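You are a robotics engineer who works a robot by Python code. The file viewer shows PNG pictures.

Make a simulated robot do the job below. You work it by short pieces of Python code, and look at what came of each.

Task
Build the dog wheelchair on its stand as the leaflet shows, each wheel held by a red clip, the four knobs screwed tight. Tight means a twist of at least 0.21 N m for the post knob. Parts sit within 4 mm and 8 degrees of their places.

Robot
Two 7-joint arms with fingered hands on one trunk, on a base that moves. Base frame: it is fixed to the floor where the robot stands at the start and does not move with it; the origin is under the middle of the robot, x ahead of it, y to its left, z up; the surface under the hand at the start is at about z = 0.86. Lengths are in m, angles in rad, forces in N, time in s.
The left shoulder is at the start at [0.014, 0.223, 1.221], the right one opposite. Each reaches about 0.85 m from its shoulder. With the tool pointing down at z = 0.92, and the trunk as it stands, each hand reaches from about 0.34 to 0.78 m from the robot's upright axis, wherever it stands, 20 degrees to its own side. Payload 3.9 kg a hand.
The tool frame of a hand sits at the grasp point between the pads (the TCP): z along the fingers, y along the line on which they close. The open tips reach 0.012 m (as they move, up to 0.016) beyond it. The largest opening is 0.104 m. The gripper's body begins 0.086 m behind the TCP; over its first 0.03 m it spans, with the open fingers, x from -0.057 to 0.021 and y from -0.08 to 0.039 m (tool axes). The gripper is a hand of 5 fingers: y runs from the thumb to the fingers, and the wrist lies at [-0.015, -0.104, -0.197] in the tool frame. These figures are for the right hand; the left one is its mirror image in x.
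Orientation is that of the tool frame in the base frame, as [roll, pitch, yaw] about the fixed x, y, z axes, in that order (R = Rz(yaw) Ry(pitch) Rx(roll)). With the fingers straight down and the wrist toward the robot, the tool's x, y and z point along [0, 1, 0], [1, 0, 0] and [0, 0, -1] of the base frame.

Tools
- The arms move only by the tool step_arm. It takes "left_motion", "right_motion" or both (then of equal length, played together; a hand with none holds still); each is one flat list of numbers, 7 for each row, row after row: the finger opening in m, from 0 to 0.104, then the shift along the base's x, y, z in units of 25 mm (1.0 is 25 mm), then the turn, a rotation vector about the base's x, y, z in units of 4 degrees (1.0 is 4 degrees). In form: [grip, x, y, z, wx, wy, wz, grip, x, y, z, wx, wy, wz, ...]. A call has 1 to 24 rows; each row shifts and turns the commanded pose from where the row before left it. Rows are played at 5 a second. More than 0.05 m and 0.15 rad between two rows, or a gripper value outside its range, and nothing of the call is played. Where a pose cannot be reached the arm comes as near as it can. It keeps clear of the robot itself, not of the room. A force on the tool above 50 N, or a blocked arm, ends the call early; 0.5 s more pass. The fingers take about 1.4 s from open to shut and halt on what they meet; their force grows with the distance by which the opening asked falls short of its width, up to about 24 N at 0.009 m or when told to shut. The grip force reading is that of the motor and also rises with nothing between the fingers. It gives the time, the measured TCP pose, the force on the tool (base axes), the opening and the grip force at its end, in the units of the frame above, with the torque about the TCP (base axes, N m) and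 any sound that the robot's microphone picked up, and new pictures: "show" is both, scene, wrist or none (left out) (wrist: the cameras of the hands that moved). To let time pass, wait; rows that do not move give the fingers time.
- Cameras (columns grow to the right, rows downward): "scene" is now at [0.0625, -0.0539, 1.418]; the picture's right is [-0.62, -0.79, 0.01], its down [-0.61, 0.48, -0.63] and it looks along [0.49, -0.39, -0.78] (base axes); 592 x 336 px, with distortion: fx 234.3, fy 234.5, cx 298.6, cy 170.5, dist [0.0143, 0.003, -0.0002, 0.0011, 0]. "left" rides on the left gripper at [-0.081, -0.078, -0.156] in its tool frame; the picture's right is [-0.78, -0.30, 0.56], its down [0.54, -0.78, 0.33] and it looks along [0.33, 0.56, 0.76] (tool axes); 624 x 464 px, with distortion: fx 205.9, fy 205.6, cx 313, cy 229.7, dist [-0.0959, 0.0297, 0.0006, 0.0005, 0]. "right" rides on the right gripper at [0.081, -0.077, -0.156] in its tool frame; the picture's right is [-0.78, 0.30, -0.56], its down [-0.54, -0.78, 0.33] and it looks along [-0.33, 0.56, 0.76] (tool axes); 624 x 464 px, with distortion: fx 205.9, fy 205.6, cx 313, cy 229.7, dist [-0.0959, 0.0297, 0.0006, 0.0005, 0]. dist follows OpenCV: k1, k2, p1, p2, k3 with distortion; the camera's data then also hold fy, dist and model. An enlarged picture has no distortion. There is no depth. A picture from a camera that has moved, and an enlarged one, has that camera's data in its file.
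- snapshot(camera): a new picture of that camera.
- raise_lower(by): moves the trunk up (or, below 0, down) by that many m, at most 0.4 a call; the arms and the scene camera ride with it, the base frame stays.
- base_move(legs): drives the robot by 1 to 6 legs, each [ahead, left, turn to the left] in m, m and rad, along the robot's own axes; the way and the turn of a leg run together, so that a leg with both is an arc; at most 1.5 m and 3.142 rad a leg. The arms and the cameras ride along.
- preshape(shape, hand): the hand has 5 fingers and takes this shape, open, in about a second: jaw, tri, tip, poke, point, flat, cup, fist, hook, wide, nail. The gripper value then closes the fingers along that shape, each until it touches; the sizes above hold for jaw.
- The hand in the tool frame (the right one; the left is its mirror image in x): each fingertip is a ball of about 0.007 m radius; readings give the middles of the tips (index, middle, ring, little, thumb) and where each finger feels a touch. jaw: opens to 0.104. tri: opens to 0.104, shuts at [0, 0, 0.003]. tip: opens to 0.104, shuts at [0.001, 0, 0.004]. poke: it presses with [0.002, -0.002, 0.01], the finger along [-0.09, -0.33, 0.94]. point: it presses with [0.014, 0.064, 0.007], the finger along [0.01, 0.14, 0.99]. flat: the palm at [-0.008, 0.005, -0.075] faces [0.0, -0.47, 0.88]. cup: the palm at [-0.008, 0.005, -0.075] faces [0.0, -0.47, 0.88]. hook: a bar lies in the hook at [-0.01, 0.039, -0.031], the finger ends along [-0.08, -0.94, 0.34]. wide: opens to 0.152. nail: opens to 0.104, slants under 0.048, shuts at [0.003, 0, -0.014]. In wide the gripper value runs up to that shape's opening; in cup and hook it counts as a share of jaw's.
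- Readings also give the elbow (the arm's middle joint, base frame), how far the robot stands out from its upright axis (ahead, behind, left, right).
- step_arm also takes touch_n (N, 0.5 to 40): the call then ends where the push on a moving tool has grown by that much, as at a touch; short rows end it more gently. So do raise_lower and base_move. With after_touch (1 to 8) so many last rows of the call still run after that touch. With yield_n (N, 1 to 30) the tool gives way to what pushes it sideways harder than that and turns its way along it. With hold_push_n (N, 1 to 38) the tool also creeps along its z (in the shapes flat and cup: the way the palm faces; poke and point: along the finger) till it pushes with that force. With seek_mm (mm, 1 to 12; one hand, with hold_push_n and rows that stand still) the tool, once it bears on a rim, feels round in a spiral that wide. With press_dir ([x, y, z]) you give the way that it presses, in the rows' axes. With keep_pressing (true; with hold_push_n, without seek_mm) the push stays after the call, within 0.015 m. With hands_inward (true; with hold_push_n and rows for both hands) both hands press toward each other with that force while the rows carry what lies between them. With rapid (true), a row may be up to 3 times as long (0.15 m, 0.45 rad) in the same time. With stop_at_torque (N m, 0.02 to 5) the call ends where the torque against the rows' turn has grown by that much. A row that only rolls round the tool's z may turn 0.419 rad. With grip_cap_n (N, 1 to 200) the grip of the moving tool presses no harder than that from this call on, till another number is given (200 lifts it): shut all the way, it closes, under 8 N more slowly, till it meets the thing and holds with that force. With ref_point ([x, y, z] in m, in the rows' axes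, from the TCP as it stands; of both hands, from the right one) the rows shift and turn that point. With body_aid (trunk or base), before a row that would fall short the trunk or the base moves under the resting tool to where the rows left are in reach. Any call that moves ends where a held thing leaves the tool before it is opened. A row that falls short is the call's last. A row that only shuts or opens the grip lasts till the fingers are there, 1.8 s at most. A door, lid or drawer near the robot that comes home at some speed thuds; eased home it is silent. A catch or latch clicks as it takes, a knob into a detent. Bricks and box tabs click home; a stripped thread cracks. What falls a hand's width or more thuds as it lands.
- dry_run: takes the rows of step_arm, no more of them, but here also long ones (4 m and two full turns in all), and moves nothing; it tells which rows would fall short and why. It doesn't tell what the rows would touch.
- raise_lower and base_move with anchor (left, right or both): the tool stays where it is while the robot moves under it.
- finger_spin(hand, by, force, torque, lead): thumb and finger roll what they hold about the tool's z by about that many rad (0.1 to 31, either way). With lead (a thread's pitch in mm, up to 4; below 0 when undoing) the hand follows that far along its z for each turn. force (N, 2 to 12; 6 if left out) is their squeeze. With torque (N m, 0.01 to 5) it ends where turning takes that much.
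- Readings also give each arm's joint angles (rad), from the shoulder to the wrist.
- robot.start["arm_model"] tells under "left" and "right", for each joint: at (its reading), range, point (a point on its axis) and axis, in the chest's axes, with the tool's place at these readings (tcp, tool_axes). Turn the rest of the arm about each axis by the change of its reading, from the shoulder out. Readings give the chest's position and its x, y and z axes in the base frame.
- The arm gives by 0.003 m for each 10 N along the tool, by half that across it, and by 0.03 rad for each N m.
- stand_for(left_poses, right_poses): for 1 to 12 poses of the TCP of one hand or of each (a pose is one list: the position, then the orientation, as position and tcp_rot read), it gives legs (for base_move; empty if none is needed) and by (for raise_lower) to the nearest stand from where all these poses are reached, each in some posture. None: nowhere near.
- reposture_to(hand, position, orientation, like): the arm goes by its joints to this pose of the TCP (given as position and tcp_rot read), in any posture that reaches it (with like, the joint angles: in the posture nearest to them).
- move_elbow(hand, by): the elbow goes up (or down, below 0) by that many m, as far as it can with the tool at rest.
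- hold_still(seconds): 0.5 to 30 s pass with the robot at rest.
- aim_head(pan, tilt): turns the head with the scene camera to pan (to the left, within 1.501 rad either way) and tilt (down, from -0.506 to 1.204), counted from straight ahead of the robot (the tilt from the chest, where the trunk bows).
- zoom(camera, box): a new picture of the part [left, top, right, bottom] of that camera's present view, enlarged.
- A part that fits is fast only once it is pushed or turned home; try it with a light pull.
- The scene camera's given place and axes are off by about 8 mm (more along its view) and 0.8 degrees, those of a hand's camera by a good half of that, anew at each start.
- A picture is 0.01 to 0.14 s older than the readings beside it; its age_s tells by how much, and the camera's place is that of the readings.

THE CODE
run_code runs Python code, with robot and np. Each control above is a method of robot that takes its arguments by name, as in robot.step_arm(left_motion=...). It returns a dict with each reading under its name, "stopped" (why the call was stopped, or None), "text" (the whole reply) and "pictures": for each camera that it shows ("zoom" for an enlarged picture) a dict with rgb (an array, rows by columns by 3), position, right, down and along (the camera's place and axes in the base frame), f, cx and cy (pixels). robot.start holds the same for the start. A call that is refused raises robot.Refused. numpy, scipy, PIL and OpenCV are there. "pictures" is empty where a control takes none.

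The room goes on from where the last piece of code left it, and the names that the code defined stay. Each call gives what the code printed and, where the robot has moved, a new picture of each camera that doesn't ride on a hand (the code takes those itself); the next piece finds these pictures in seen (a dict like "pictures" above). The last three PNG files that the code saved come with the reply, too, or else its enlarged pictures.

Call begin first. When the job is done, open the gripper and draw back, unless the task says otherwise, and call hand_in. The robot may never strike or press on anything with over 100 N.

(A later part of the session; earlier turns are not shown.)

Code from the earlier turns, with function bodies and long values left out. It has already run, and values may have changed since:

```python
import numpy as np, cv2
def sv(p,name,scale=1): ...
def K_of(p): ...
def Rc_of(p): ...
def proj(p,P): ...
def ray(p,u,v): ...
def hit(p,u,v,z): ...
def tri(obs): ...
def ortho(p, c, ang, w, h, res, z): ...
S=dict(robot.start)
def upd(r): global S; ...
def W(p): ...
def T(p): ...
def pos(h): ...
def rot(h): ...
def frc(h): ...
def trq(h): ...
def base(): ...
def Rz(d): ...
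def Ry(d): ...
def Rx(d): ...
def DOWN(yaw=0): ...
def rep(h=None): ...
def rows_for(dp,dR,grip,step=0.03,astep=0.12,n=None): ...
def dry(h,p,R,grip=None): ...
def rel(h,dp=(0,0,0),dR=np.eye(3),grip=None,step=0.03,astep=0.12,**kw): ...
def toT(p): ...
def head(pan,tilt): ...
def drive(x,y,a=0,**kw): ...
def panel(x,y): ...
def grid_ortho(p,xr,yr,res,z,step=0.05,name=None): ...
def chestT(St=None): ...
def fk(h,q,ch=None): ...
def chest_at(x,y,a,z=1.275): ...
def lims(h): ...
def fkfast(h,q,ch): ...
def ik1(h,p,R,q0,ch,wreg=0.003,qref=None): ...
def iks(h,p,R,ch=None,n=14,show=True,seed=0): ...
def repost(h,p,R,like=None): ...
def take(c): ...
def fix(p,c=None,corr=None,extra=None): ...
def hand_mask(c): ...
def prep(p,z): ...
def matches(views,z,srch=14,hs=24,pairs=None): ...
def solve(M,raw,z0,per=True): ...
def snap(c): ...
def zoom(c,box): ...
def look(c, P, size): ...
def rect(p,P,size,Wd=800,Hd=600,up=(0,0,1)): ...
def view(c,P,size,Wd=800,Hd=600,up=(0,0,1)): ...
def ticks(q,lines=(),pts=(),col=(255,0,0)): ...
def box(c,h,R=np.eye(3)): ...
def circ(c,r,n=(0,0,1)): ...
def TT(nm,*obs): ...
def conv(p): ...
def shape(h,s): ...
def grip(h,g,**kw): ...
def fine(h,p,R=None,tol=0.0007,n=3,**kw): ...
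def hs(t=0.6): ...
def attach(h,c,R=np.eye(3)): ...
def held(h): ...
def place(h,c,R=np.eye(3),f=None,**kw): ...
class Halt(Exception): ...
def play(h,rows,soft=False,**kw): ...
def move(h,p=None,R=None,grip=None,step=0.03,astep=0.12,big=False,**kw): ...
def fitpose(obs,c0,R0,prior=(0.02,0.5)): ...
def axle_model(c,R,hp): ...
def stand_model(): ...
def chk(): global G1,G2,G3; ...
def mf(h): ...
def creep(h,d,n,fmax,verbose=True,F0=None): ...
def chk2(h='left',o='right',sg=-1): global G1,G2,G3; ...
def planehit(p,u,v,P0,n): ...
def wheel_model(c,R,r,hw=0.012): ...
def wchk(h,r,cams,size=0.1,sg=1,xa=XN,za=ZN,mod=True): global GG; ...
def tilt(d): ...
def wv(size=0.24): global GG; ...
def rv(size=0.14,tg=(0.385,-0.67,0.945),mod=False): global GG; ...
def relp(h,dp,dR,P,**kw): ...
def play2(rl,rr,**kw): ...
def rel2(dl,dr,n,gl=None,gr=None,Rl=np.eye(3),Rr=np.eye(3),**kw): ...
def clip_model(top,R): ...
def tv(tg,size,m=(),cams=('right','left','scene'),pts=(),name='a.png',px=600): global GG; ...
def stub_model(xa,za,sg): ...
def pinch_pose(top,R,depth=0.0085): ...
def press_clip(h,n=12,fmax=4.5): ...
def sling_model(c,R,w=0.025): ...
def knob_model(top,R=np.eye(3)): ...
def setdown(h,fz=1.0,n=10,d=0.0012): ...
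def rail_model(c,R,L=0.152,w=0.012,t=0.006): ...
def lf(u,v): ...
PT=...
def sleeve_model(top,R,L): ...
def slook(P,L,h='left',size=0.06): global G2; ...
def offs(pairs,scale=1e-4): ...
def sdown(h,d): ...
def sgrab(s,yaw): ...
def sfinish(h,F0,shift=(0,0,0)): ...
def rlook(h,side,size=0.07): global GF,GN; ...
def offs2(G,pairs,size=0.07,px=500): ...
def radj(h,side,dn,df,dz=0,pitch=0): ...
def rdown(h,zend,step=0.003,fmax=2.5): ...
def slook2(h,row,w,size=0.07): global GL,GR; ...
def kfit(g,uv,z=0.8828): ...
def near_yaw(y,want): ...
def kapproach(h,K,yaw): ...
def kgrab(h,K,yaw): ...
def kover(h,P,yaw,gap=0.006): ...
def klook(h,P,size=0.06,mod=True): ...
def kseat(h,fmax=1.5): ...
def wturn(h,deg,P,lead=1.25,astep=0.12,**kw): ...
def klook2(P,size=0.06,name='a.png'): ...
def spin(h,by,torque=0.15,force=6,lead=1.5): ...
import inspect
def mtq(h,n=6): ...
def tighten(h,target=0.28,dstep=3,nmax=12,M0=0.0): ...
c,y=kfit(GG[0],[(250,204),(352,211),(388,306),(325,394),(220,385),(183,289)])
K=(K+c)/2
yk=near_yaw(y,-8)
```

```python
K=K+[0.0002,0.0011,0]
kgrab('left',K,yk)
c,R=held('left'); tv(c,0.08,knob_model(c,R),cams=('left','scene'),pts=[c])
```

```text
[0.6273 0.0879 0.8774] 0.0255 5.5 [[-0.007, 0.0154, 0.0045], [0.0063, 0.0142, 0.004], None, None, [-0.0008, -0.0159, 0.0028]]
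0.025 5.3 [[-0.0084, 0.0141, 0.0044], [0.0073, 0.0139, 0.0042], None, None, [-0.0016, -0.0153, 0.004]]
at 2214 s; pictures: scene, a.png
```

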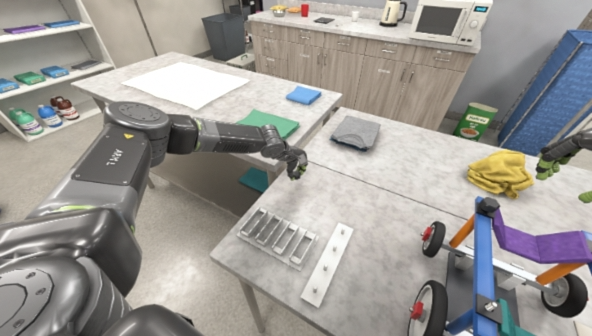

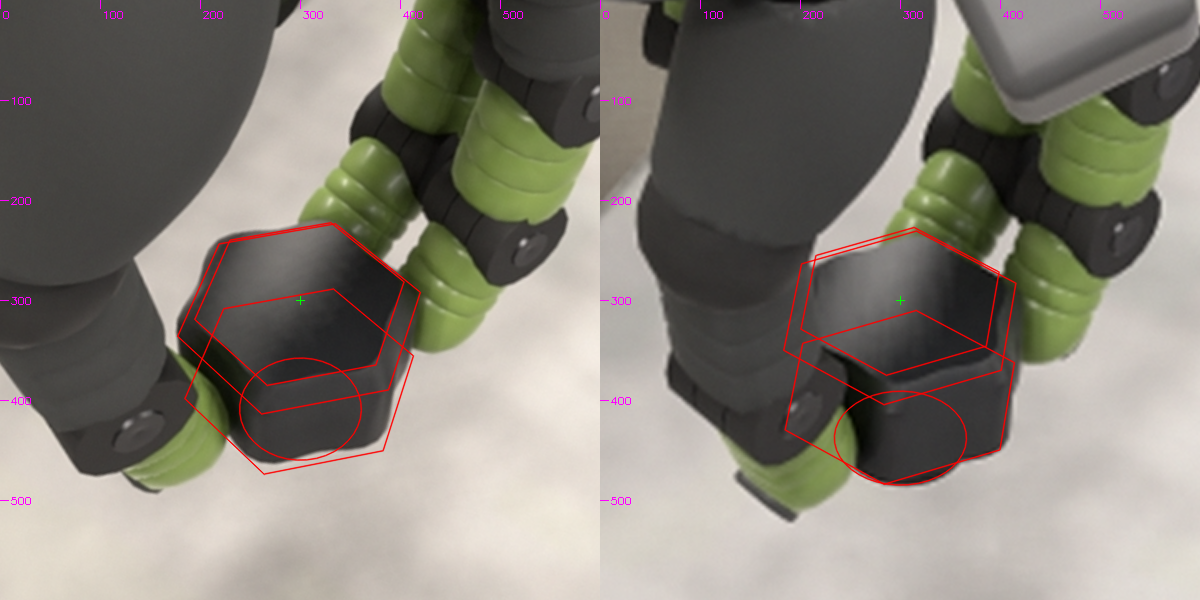

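```python
move('left',[0.56,0.0,1.17],DOWN(-15),step=0.025,astep=0.08); hs(0.5); print(S['left_finger_gap'])
head(0.1,0.75)
drive(-0.11,-0.475); hs(0.5); rep()
for y in(-15,-45,-80): print(y); iks('left',PT['NL']+[0,0,0.008],DOWN(y))
print(S['left_joint angles'])
```

```text
0.0248
base [-0.109 -0.475  0.   ] None
left p [ 0.4111 -0.2316  1.1718] y [ 0.967 -0.256 -0.001] z [-0.001 -0.003 -1.   ] F [-0.5  0.  -0.4] M [ 0.02 -0.    0.  ] gap 0.0264 gf 5.6 el [0.09 0.01 1.34]
right p [ 0.4399 -0.7011  1.1917] y [ 0.577  0.817 -0.001] z [ 0.005 -0.005 -1.   ] F [-0.8 -0.6 -0.2] M [-0.01 -0.03 -0.05] gap 0.044 gf 0.1 el [ 0.16 -0.89  1.22]
{'left_mean force': [0.05, 0.17, -0.38], 'left_touch': [[-0.0083, 0.0149, 0.004], [0.0066, 0.0145, 0.0039], None, None, [-0.0004, -0.0161, 0.0028]], 'right_mean force': [-0.29, 0.03, 0.01]}
-15
m 0.55 [ 1.47  0.61 -1.39  1.96 -2.17  1.4  -2.05] el [ 0.18 -0.08  1.25] wr [ 0.27 -0.37  1.3 ]
m 0.55 [ 1.83  0.6  -1.82  1.96 -2.03  1.13 -1.89] el [ 0.18 -0.08  1.34] wr [ 0.27 -0.37  1.3 ]
m 0.55 [ 1.94  0.57 -1.95  1.96  1.15 -1.04  1.3 ] el [ 0.17 -0.09  1.37] wr [ 0.27 -0.37  1.3 ]
m 0.49 [ 1.32  0.58 -1.2   1.96  0.9  -1.52  1.  ] el [ 0.18 -0.09  1.21] wr [ 0.27 -0.37  1.3 ]
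m 0.40 [ 1.2   0.53 -1.06  1.96  0.83 -1.61  0.92] el [ 0.18 -0.1   1.18] wr [ 0.27 -0.37  1.3 ]
m 0.38 [ 1.18  0.52 -1.04  1.96  0.82 -1.62  0.91] el [ 0.18 -0.1   1.18] wr [ 0.27 -0.37  1.3 ]
m 0.31 [ 1.09  0.47 -0.93  1.96 -2.39  1.69 -2.3 ] el [ 0.17 -0.12  1.15] wr [ 0.27 -0.37  1.3 ]
m 0.10 [ 0.84  0.21 -0.57  1.96  0.44 -1.91  0.51] el [ 0.15 -0.2   1.07] wr [ 0.27 -0.37  1.3 ]
-45
m 0.64 [ 1.18  0.61 -1.    1.87  1.13 -1.36  0.32] el [ 0.16 -0.08  1.18] wr [ 0.3  -0.32  1.3 ]
m 0.55 [ 1.09  0.55 -0.87  1.87  1.08 -1.45  0.27] el [ 0.16 -0.09  1.16] wr [ 0.3  -0.32  1.3 ]
m 0.35 [ 1.78  0.7  -1.78  1.87 -1.73  0.86 -2.65] el [ 0.16 -0.06  1.33] wr [ 0.3  -0.32  1.3 ]
m 0.34 [ 2.12  0.57 -2.23  1.87  1.61 -0.54  0.52] el [ 0.15 -0.09  1.41] wr [ 0.3  -0.32  1.3 ]
m 0.33 [ 0.9   0.36 -0.58  1.87  0.89 -1.68  0.12] el [ 0.16 -0.15  1.1 ] wr [ 0.3  -0.32  1.3 ]
m 0.26 [ 1.4   0.69 -1.29  1.87 -1.89  1.17 -2.74] el [ 0.17 -0.06  1.24] wr [ 0.3  -0.32  1.3 ]
m 0.10 [ 1.04  0.51 -0.8   1.87 -2.11  1.51 -2.9 ] el [ 0.16 -0.1   1.14] wr [ 0.3  -0.32  1.3 ]
m 0.03 [ 0.74 -0.02 -0.21  1.87  0.5  -1.97 -0.23] el [ 0.14 -0.26  1.05] wr [ 0.3  -0.32  1.3 ]
-80
m 0.60 [ 1.18  0.55 -0.94  1.62  1.53 -1.41 -0.46] el [ 0.17 -0.1   1.18] wr [ 0.36 -0.3   1.3 ]
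m 0.51 [ 1.87  0.62 -1.95  1.62 -0.95  0.81  2.49] el [ 0.17 -0.08  1.35] wr [ 0.36 -0.3   1.3 ]
m 0.48 [ 1.09  0.48 -0.78  1.62  1.43 -1.52 -0.47] el [ 0.17 -0.11  1.15] wr [ 0.36 -0.3   1.3 ]
m 0.40 [ 1.04  0.42 -0.68  1.62  1.36 -1.6  -0.48] el [ 0.17 -0.13  1.14] wr [ 0.36 -0.3   1.3 ]
m 0.34 [ 1.04  0.42 -0.68  1.62 -1.79  1.6   2.66] el [ 0.17 -0.13  1.14] wr [ 0.36 -0.3   1.3 ]
m 0.34 [ 1.05  0.44 -0.71  1.62 -1.76  1.58  2.67] el [ 0.17 -0.12  1.14] wr [ 0.36 -0.3   1.3 ]
m 0.32 [ 1.2   0.56 -0.96  1.62 -1.6   1.4   2.69] el [ 0.17 -0.09  1.18] wr [ 0.36 -0.3   1.3 ]
m 0.14 [ 0.9   0.2  -0.37  1.62  1.09 -1.87 -0.58] el [ 0.17 -0.2   1.09] wr [ 0.36 -0.3   1.3 ]
[1.932, 0.991, -1.763, 1.792, 1.433, -1.086, 0.611]
at 2222 s; pictures: scene
```

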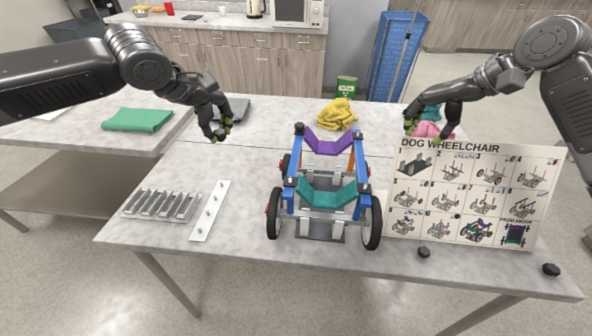

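```python
move('right',[0.40,-0.68,1.19],DOWN(70),step=0.025,astep=0.08)
P=PT['NL']
move('left',[P[0],P[1],1.17],DOWN(-15),step=0.025,astep=0.08)
kover('left',P,-15); klook('left',P); rep('left')
```

```text
[ 0.366  -0.4084  1.1194] [array([ 0.53, -0.85]), array([ 0.97, -0.23]), array([ 0.15, -0.99])]
left p [ 0.3656 -0.4077  1.114 ] y [ 0.967 -0.256  0.004] z [ 0.004  0.001 -1.   ] F [-0.3 -0.1 -0.1] M [-0.    0.03  0.02] gap 0.0262 gf 5.8 el [ 0.17 -0.08  1.35]
{'left_mean force': [-0.03, -0.07, -0.18], 'left_touch': [[-0.0069, 0.0139, 0.0045], [0.0054, 0.0143, 0.0039], None, None, [-0.0016, -0.0158, 0.0031]], 'right_mean force': [0.01, -0.07, 0.0]}
at 2230 s; pictures: scene, a.png
```

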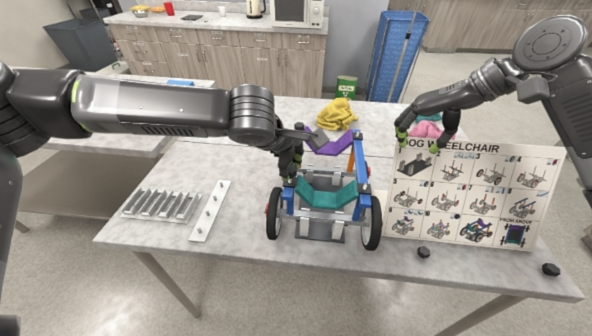

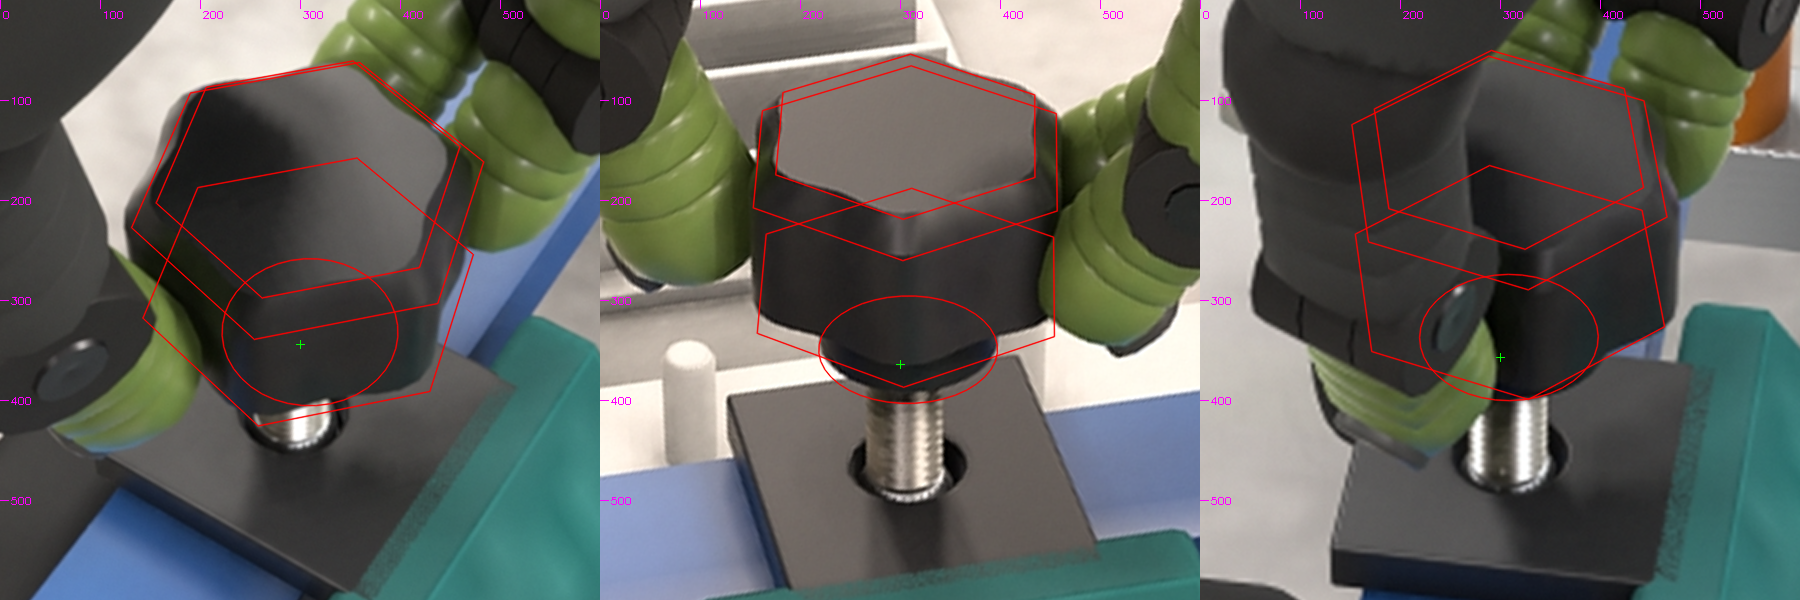

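```python
d=offs([(0,296,294),(1,307,305),(2,321,309)])
rel('left',d); hs(0.6)
F0=kseat('left'); klook('left',P)
```

```text
shift [0.2 0.9] res [-0.5  0.2  0.3]
[ 0.3664 -0.4071  1.119 ] [-0.4  0.1  0.3] [-0.02 -0.01  0.  ] 
[ 0.3671 -0.4077  1.1172] [-0.3  0.1  0.1] [0. 0. 0.] 
[ 0.3662 -0.4069  1.1176] [-0.4  0.  -0. ] [-0.01 -0.01  0.  ] 
[ 0.3661 -0.4073  1.1159] [-0.7  0.2  0.5] [-0.    0.03 -0.02] 
[ 0.3659 -0.407   1.1148] [-0.3 -0.2 -0.2] [-0.01  0.02  0.02] 
[ 0.3652 -0.4066  1.113 ] [-0.7  0.3 -0.1] [-0.01 -0.03  0.  ] 
[ 0.3657 -0.4063  1.1128] [-0.6  0.3  0.1] [-0.01  0.01  0.  ] 
[ 0.3668 -0.4063  1.1105] [-0.8 -0.5  0.1] [-0.01 -0.01  0.  ] 
[ 0.3654 -0.4062  1.1106] [-0.4 -0.5  0.2] [ 0.01  0.03 -0.05] 
[ 0.3667 -0.4054  1.1088] [-0.7 -0.4  0.2] [ 0.03 -0.02 -0.01] 
[ 0.3661 -0.4054  1.1079] [-0.8 -1.6 -0.1] [-0.01  0.01 -0.01] 
[ 0.3662 -0.4055  1.1074] [-0.9 -1.2  1.4] [ 0.02  0.02 -0.03] 
[ 0.3659 -0.4062  1.1071] [-0.7 -0.8  2.3] [ 0.01 -0.04  0.03] 
[ 0.3659 -0.4062  1.1071] [array([ 0.53, -0.85]), array([ 0.97, -0.23]), array([ 0.15, -0.99])]
at 2244 s; pictures: scene, a.png
```

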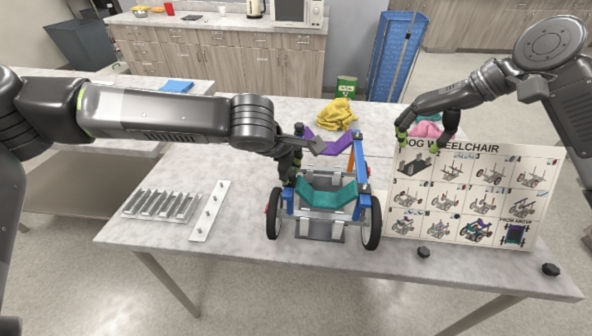

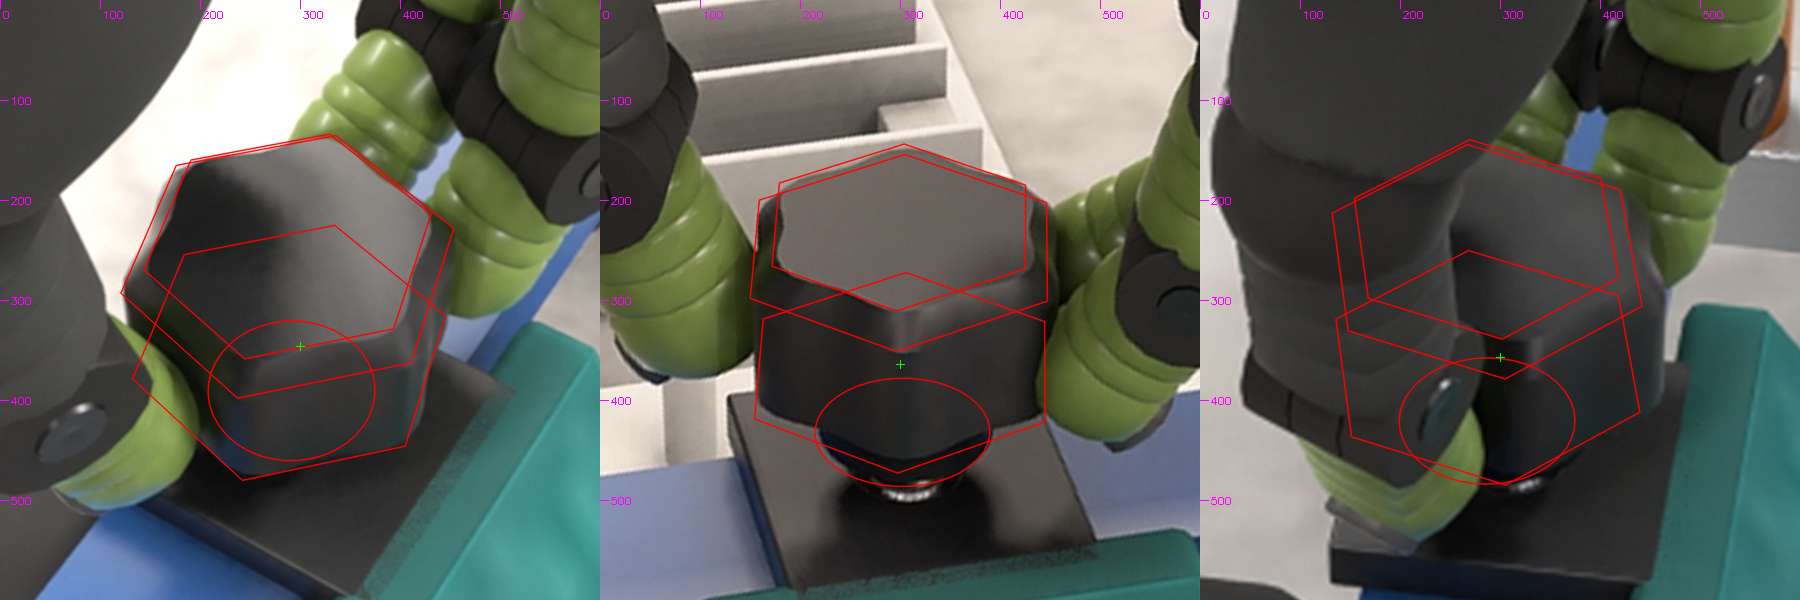

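```python
rel('left',[-0.0001,-0.0003,0])
for i in range(3): wturn('left',22,P,lead=1.5)
print(S['left_joint angles']); hs(0.5); klook('left',P,mod=False)
```

```text
[ 0.3663 -0.4061  1.1022] yaw -36.8 F [-0.5  0.4  3.4] M [-0.   -0.02  0.07] None  gf 8.3
[ 0.3662 -0.4056  1.1022] yaw -58.5 F [1.  0.4 2. ] M [-0.04 -0.01  0.02] None  gf 8.0
[ 0.3658 -0.4061  1.1018] yaw -80.8 F [ 1.6 -1.1  2.7] M [0.01 0.   0.04] None  gf 7.7
[1.658, 0.672, -1.634, 1.628, 1.957, -0.983, -0.557]
[ 0.3654 -0.407   1.1072] [array([-0.56, -0.83]), array([ 0.97, -0.23]), array([ 0.15, -0.99])]
at 2250 s; pictures: scene, a.png
```

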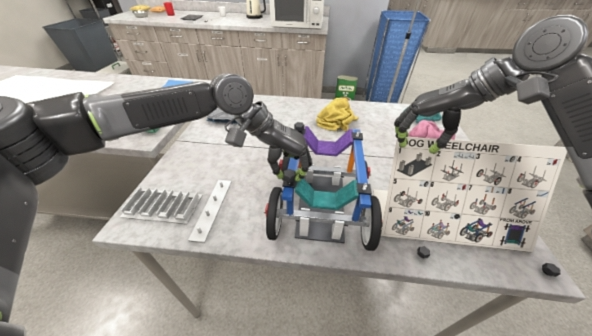

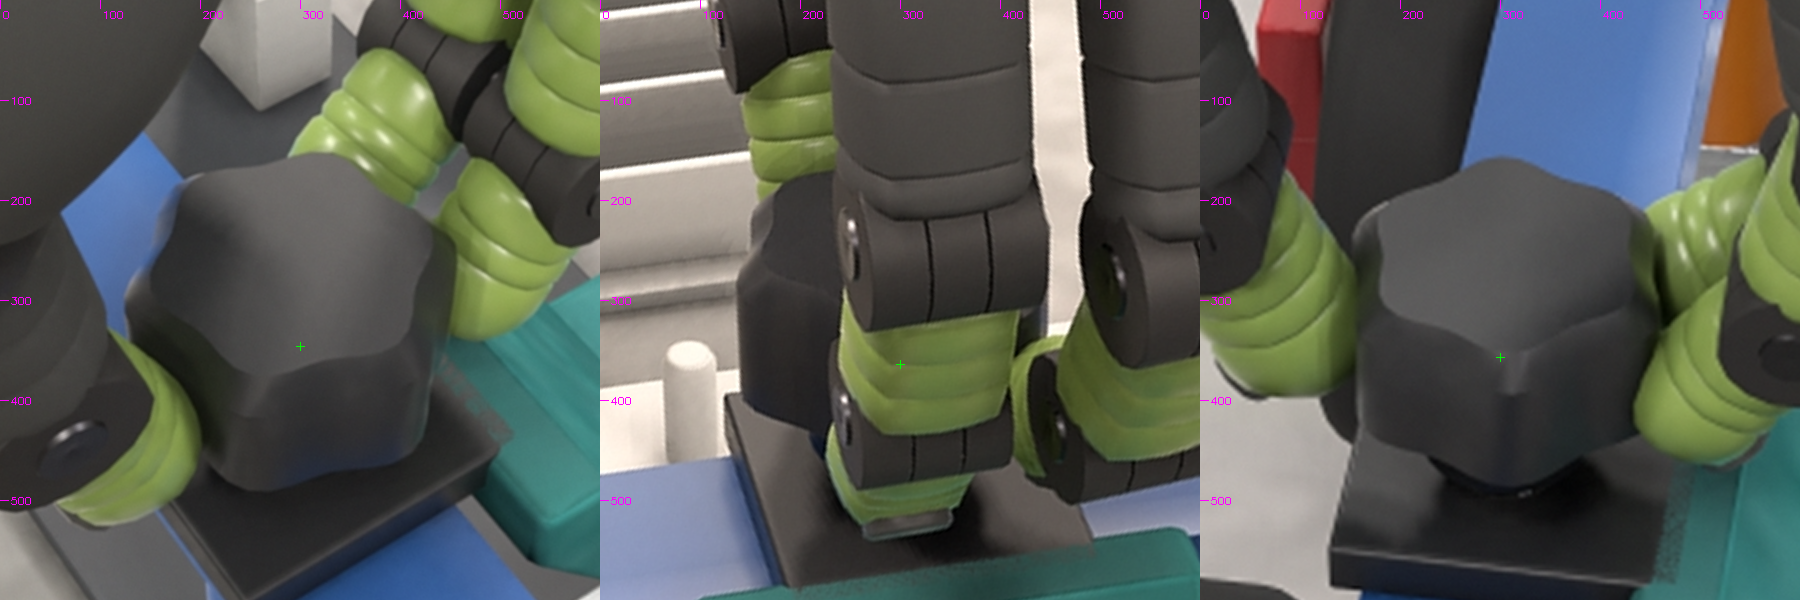

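```python
def kprep(h,Pxy,yaw,z=1.103):
    grip(h,0.046); rel(h,[0,0,0.035],step=0.02)
    move(h,[Pxy[0],Pxy[1],1.14],DOWN(yaw),astep=0.1)
    shape(h,'tip'); grip(h,0.044,grip_cap_n=200)
    fine(h,np.array([Pxy[0],Pxy[1],z]),DOWN(yaw),step=0.012); hs(0.6); rep(h)
kprep('left',(0.3660,-0.4068),-36)
klook2(P)
```

```text
left p [ 0.366  -0.4074  1.1015] y [ 0.809 -0.588 -0.003] z [-0.003 -0.    -1.   ] F [-0.1 -0.5  0. ] M [-0.    0.01 -0.01] gap 0.044 gf 0.1 el [ 0.16 -0.06  1.35]
{'left_mean force': [0.05, 0.01, 0.02], 'right_mean force': [-0.21, -0.17, 0.25]}
at 2260 s; pictures: scene, a.png
```

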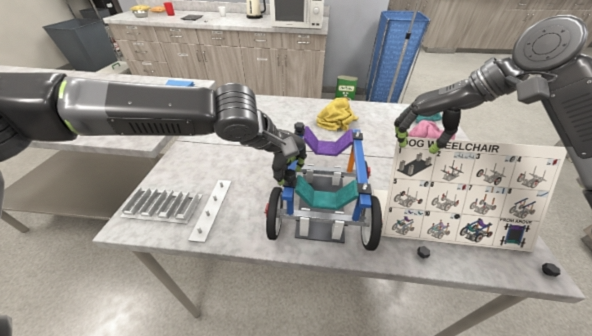

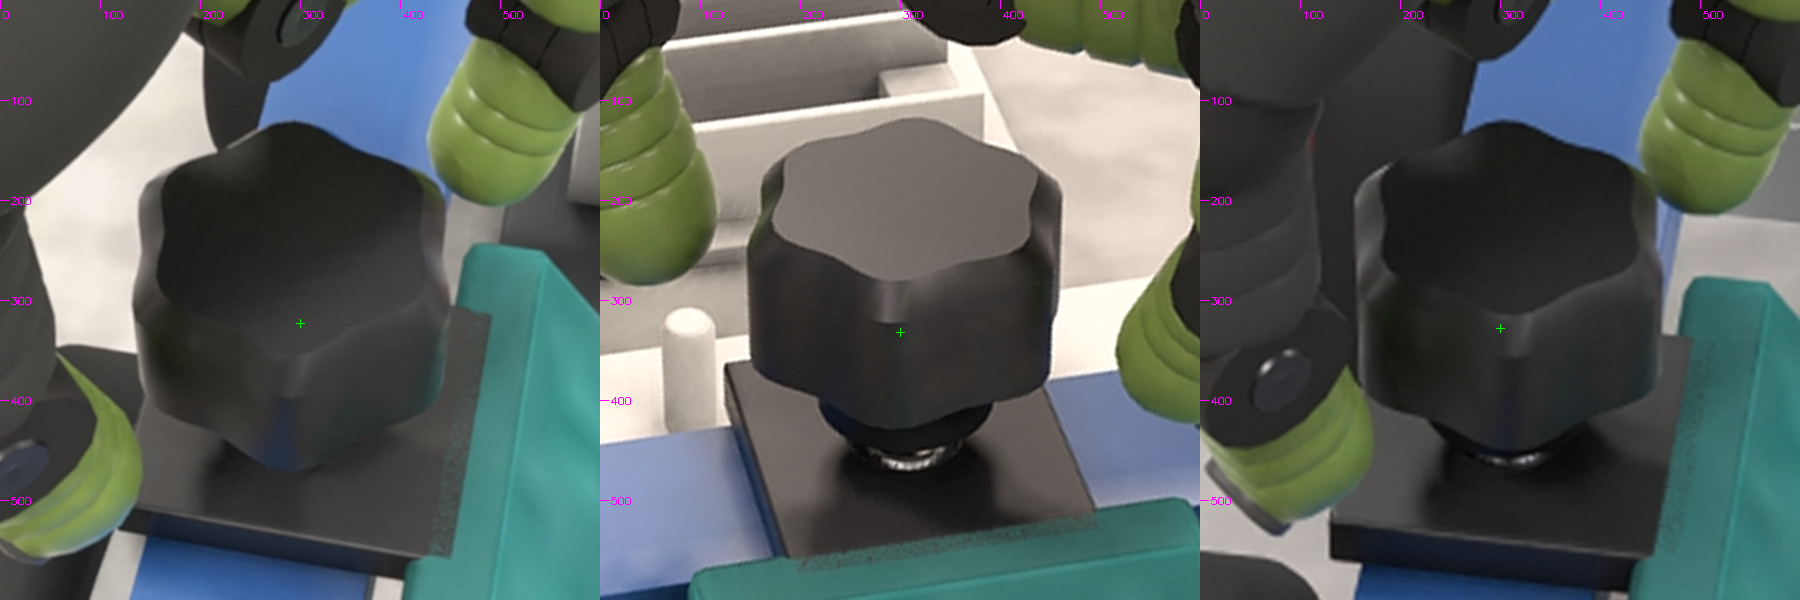

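```python
spin('left',6.3); hs(0.5); klook2(P)
```

```text
[ 0.3659 -0.4072  1.101 ] {'fingers rolled': 6.301, 'strokes': 11} None [-0.02 -0.02 -0.02]
at 2286 s; pictures: scene, a.png
```

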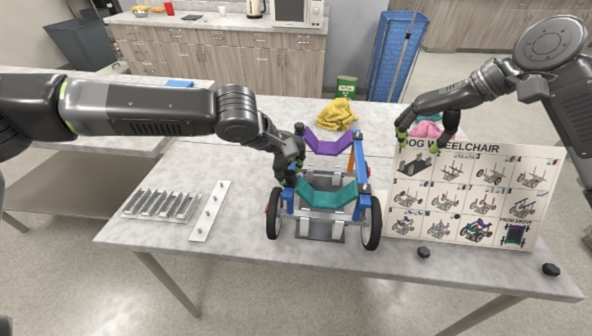

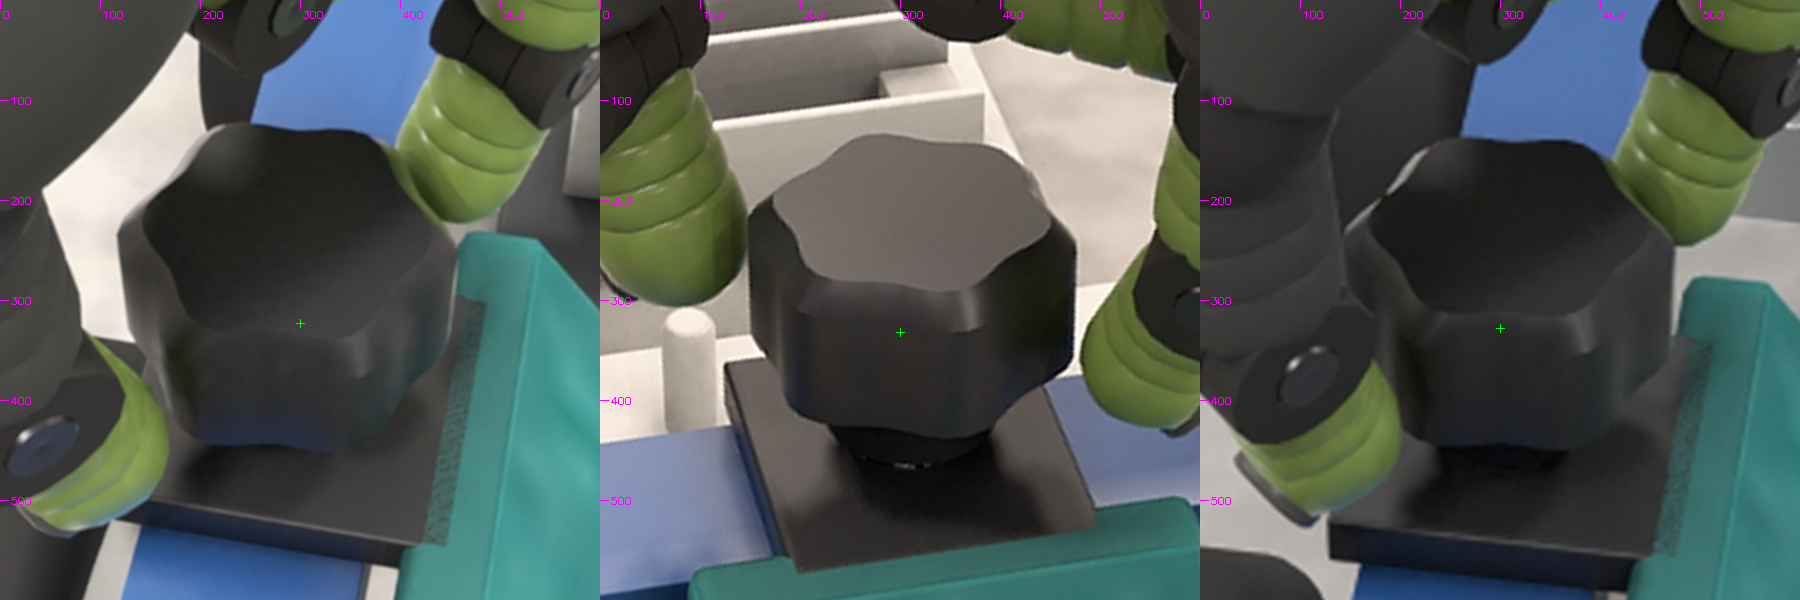

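```python
r=spin('left',15); hs(0.5); klook2(P)
```

```text
[ 0.3556 -0.3939  1.101 ] {'fingers rolled': 14.992, 'strokes': 22} None [-0.02  0.02  0.  ]
at 2349 s; pictures: scene, a.png
```

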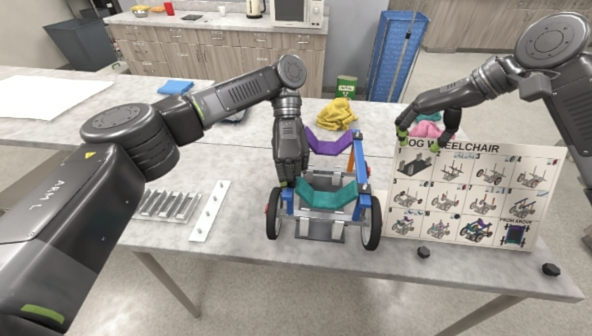

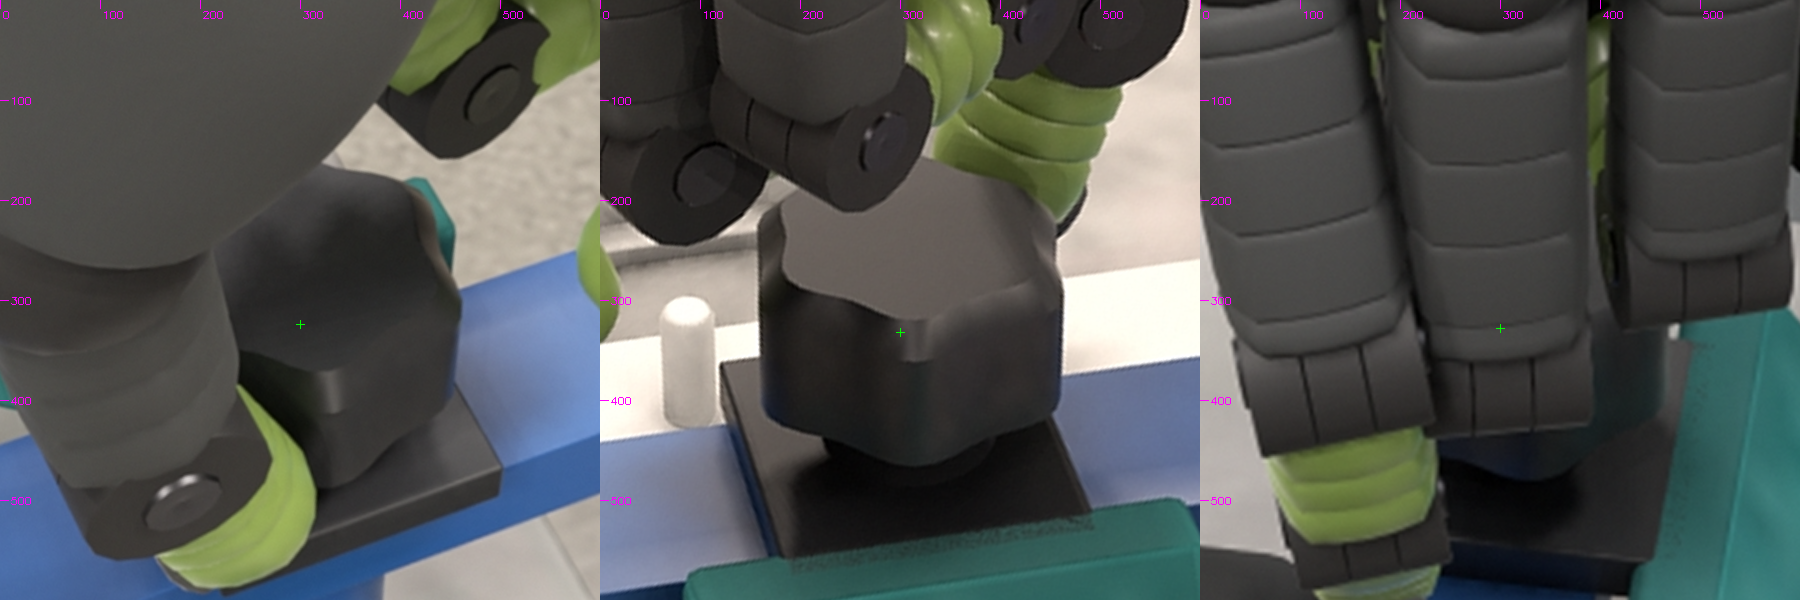

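```python
print(r['text'][:2500]); rep('left'); print(S['left_joint angles'],S['left_fingertips'],S.get('left_touch'))
tv(np.array([0.45,-0.5,1.02]),0.5,cams=('scene','right'),px=800)
```

```text
clock: 2348.6
left_position: [0.1891, -0.4958, 1.101]
left_tcp_rot: [-3.139, 0.008, -1.724]
left_force: [0.0, -0.2, 0.7]
left_mean force: [0.44, 1.0, 0.09]
left_ft_torque: [-0.01, 0.03, 0.0]
left_finger_gap: 0.0361
left_grasp_force: 0.0
left_shape: tip
left_fingertips: [[-0.0001, 0.0246, 0.0044], [0.0095, -0.0032, -0.0474], [0.0255, -0.0066, -0.0552], [0.0349, -0.0088, -0.062], [0.0, -0.0262, 0.0037]]
left_joint angles: [1.555, 0.239, -1.461, 0.993, 2.068, -1.99, -2.025]
left_elbow: [0.1404, -0.2628, 1.278]
right_position: [0.1273, -0.7797, 1.1936]
right_tcp_rot: [-3.141, -0.001, 2.425]
right_force: [-0.2, 0.2, -0.2]
right_mean force: [0.01, -0.06, -0.07]
right_ft_torque: [-0.01, 0.03, -0.03]
right_finger_gap: 0.044
right_grasp_force: 0.0
right_shape: jaw
right_fingertips: [[0.0074, 0.0287, 0.0041], [-0.0109, 0.0294, 0.0034], [-0.0268, 0.0298, -0.0001], [-0.0424, 0.0301, -0.0113], [-0.0004, -0.0301, 0.0033]]
right_joint angles: [1.276, 0.681, -0.682, 1.457, 1.583, -1.674, -0.532]
right_elbow: [-0.1798, -0.8912, 1.2161]
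trunk travel left (down, up): [-0.394, -0.002]
robot x, y, heading: [-0.273, -0.4036, -0.37]
stands out: [0.634, 0.297, 0.352, 0.5]
chest position: [-0.2997, -0.3948, 1.2795]
chest axes: [[0.9315, -0.3637, -0.0025], [0.3637, 0.9315, 0.0009], [0.002, -0.0017, 1.0]]
head pan, tilt: [0.098, 0.752]
fingers rolled: 14.992
strokes: 22
left p [ 0.3557 -0.3939  1.1009] y [-0.977 -0.215 -0.003] z [ 0.001  0.008 -1.   ] F [0.4 0.6 0.4] M [-0.03  0.03  0.02] gap 0.0361 gf 0.1 el [ 0.23 -0.19  1.28]
{'left_mean force': [0.22, -0.09, 0.09], 'right_mean force': [-0.29, -0.11, 0.34]}
[1.555, 0.239, -1.461, 0.993, 2.068, -1.99, -2.025] [[-0.0001, 0.0246, 0.0044], [0.0095, -0.0032, -0.0474], [0.0255, -0.0066, -0.0552], [0.0349, -0.0088, -0.062], [0.0, -0.0262, 0.0037]] None
at 2349 s; pictures: a.png
```

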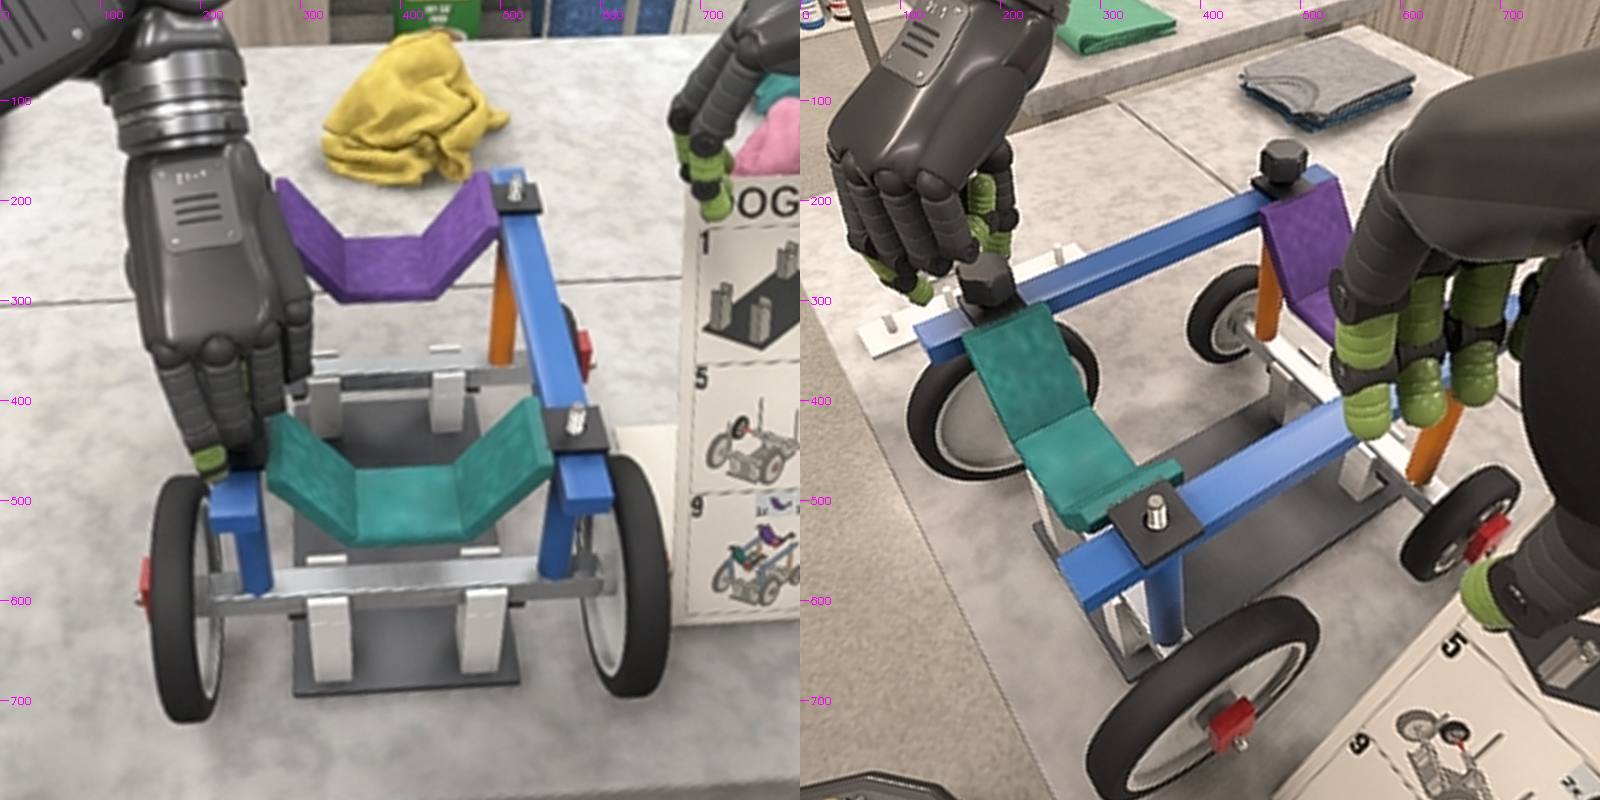

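```python
grip('left',0.06); hs(0.5); rep('left')
rows=rows_for(np.array([0,0,0.05]),Rz(12),0.06,n=5)
```

```text
left p [ 0.3557 -0.3939  1.1009] y [-0.977 -0.215 -0.003] z [ 0.001  0.008 -1.   ] F [-0.1  0.3 -0.3] M [ 0.    0.02 -0.02] gap 0.0587 gf 0.1 el [ 0.23 -0.19  1.28]
{'left_mean force': [-0.28, 0.12, 0.12], 'right_mean force': [-0.28, 0.1, -0.15]}
at 2351 s; pictures: scene
```

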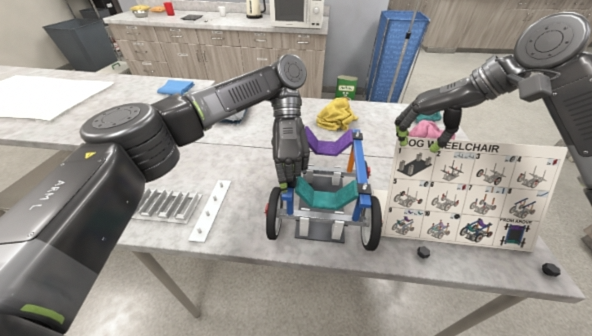

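```python
def dry(h,rows):
    r=robot.dry_run(**{h+'_motion':[x for row in rows for x in row]}); print(r['text'][:900])
dry('left',rows_for(np.array([0,0,0.05]),Rz(15),0.06,n=5))
dry('left',rows_for(np.array([0,0,0.05]),Rz(0),0.06,n=5))
```

```text
every row is in reach
left fingertips at the last pose, as now bent (base frame): [[0.152, -0.5, 1.147], [0.193, -0.505, 1.198], [0.199, -0.52, 1.206], [0.201, -0.531, 1.212], [0.227, -0.492, 1.148]]
every row is in reach
left fingertips at the last pose, as now bent (base frame): [[0.153, -0.49, 1.147], [0.191, -0.506, 1.198], [0.192, -0.522, 1.206], [0.192, -0.533, 1.212], [0.227, -0.502, 1.148]]
at 2351 s; pictures: scene
```

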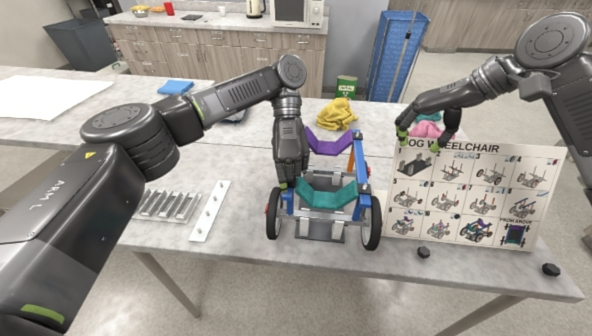

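```python
rel('left',[0,0,0.05],Rz(5),step=0.01,touch_n=4); rep('left')
move('left',[P[0],P[1],1.155],DOWN(-100),astep=0.1); move('left',[P[0],P[1],1.145],DOWN(-30),astep=0.1)
shape('left','tri'); grip('left',0.046); hs(0.6); rep('left'); print(S['left_joint angles'])
tv(P+[0,0,0.011],0.07,cams=('left','right','scene'),pts=[P+[0,0,0.011]])
```

```text
left p [ 0.3551 -0.3943  1.1492] y [-0.954 -0.299  0.005] z [-0.008  0.01  -1.   ] F [ 0.3 -0.5  0.2] M [0.   0.   0.03] gap 0.0589 gf 0.0 el [ 0.22 -0.19  1.31]
{"left joints allow a turn about the tool's z of": [0.873, -5.061]}
left p [ 0.3653 -0.409   1.1485] y [ 0.862 -0.507  0.002] z [ 0.004  0.004 -1.   ] F [-0.2  0.   0.5] M [-0.01  0.01 -0.03] gap 0.0453 gf 0.1 el [ 0.15 -0.08  1.39]
{'left_mean force': [0.27, -0.16, -0.11], 'right_mean force': [-0.06, -0.15, 0.12]}
[2.039, 0.634, -1.939, 1.918, 1.407, -0.901, 0.866]
at 2362 s; pictures: scene, a.png
```

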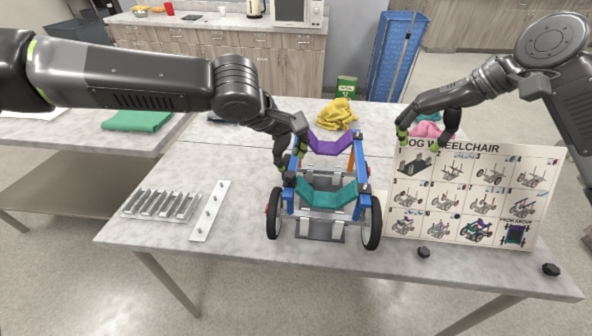

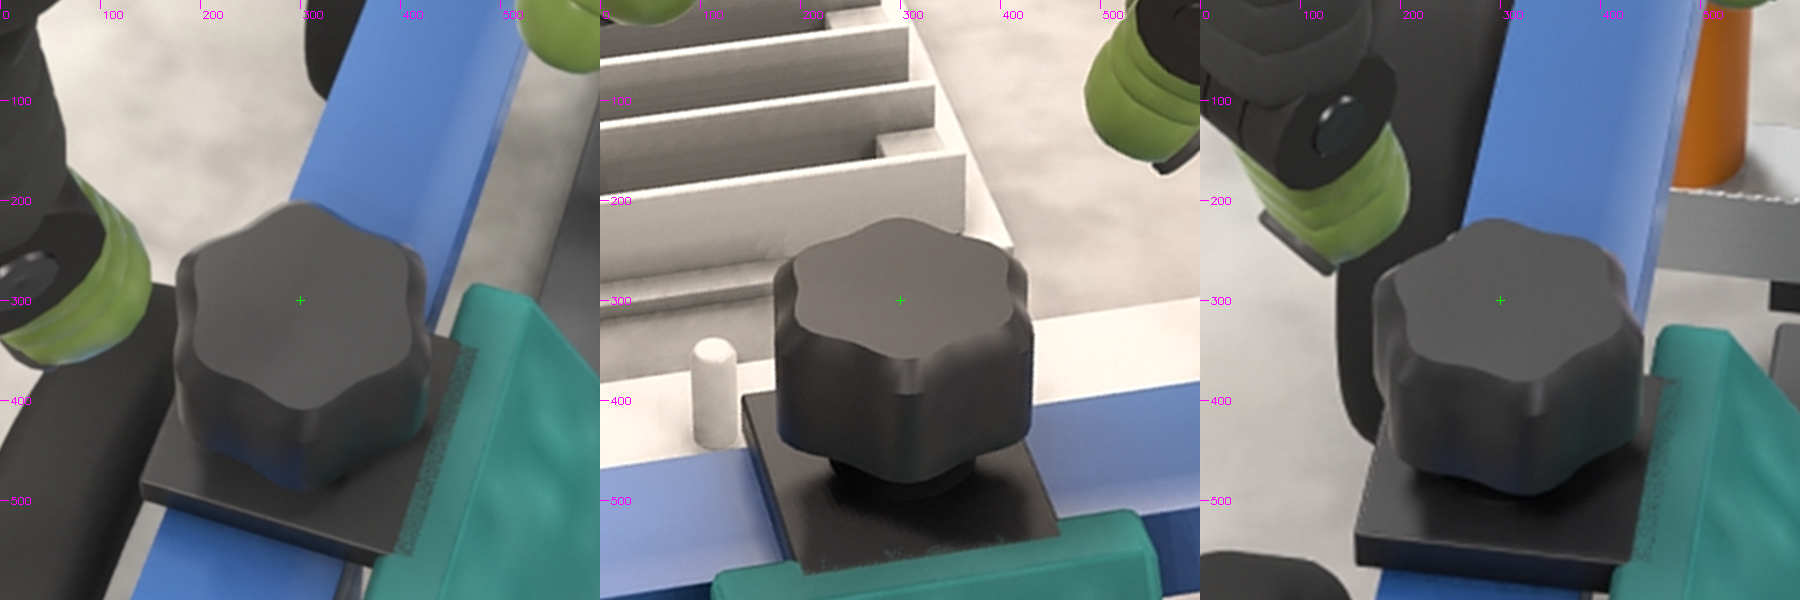

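```python
c,y=kfit(GG[0],[(298,209),(404,252),(407,355),(303,408),(197,362),(197,257)],z=1.102)
c2,y2=kfit(GG[2],[(292,221),(404,250),(422,328),(328,380),(212,348),(196,270)],z=1.102)
yk=near_yaw((y+y2)/2,-15); print(yk)
def kfirm(h,xy,yaw,z=1.0965):
    move(h,[xy[0],xy[1],1.13],DOWN(yaw),astep=0.1)
    fine(h,np.array([xy[0],xy[1],z]),DOWN(yaw),step=0.012)
    M0=mtq(h,6)[0]; print('M0',M0.round(3))
    grip(h,0.015,grip_cap_n=8); hs(0.5); F=mf(h); print(F.round(1))
    rel(h,np.clip(np.r_[F[:2]*0.0002,0],-0.001,0.001))
    grip(h,0.010,grip_cap_n=24); hs(0.5); rep(h)
kfirm('left',(0.3657,-0.4075),yk)
tighten('left',0.275,5,10)
klook2(P)
```

```text
centre [ 0.3648 -0.408   1.102 ] flat yaw -10.5 r [0.0134 0.0142 0.0138 0.0134 0.0141 0.014 ]
centre [ 0.3659 -0.4087  1.102 ] flat yaw -13.1 r [0.0134 0.0139 0.014  0.0136 0.0139 0.0141]
-11.796320666507864
M0 [-0.007 -0.01  -0.01 ]
[ 0.7 -0.6  0.1]
left p [ 0.3665 -0.41    1.096 ] y [ 0.98  -0.197 -0.002] z [-0.003 -0.005 -1.   ] F [-1.5 -1.1 -0.5] M [0.02 0.02 0.05] gap 0.0228 gf 16.7 el [ 0.17 -0.1   1.39]
{'left_mean force': [-1.77, -0.38, 0.24], 'left_touch': [[-0.007, 0.0136, 0.0033], [0.0069, 0.0145, 0.0037], None, None, [0.0008, -0.0165, 0.0029]], 'right_mean force': [-0.33, 0.22, -0.06]}
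yaw -16.4 Mz 0.092 sd 0.025 F [-2.  -1.1  0. ] gap 0.0201  None
yaw -21.3 Mz 0.138 sd 0.015 F [-0.5  2.4  0. ] gap 0.0205  None
yaw -26.2 Mz 0.183 sd 0.013 F [0.  2.5 0.2] gap 0.0204  None
yaw -31.4 Mz 0.213 sd 0.008 F [-0.6  1.6 -0.1] gap 0.0203  None
yaw -36.1 Mz 0.225 sd 0.027 F [-1.5  1.9  0.2] gap 0.0203  None
yaw -41.4 Mz 0.215 sd 0.026 F [-0.3 -0.2  0. ] gap 0.0204  None
yaw -46.2 Mz 0.245 sd 0.021 F [1.7 1.  0.4] gap 0.0204  None
yaw -51.0 Mz 0.238 sd 0.027 F [-0.4  1.1  0.2] gap 0.0204  None
yaw -56.2 Mz 0.268 sd 0.008 F [ 2.5 -0.6 -0.2] gap 0.0206  None
yaw -61.3 Mz 0.222 sd 0.05 F [-0.4 -0.8  0.2] gap 0.021  None
at 2402 s; pictures: scene, a.png
```

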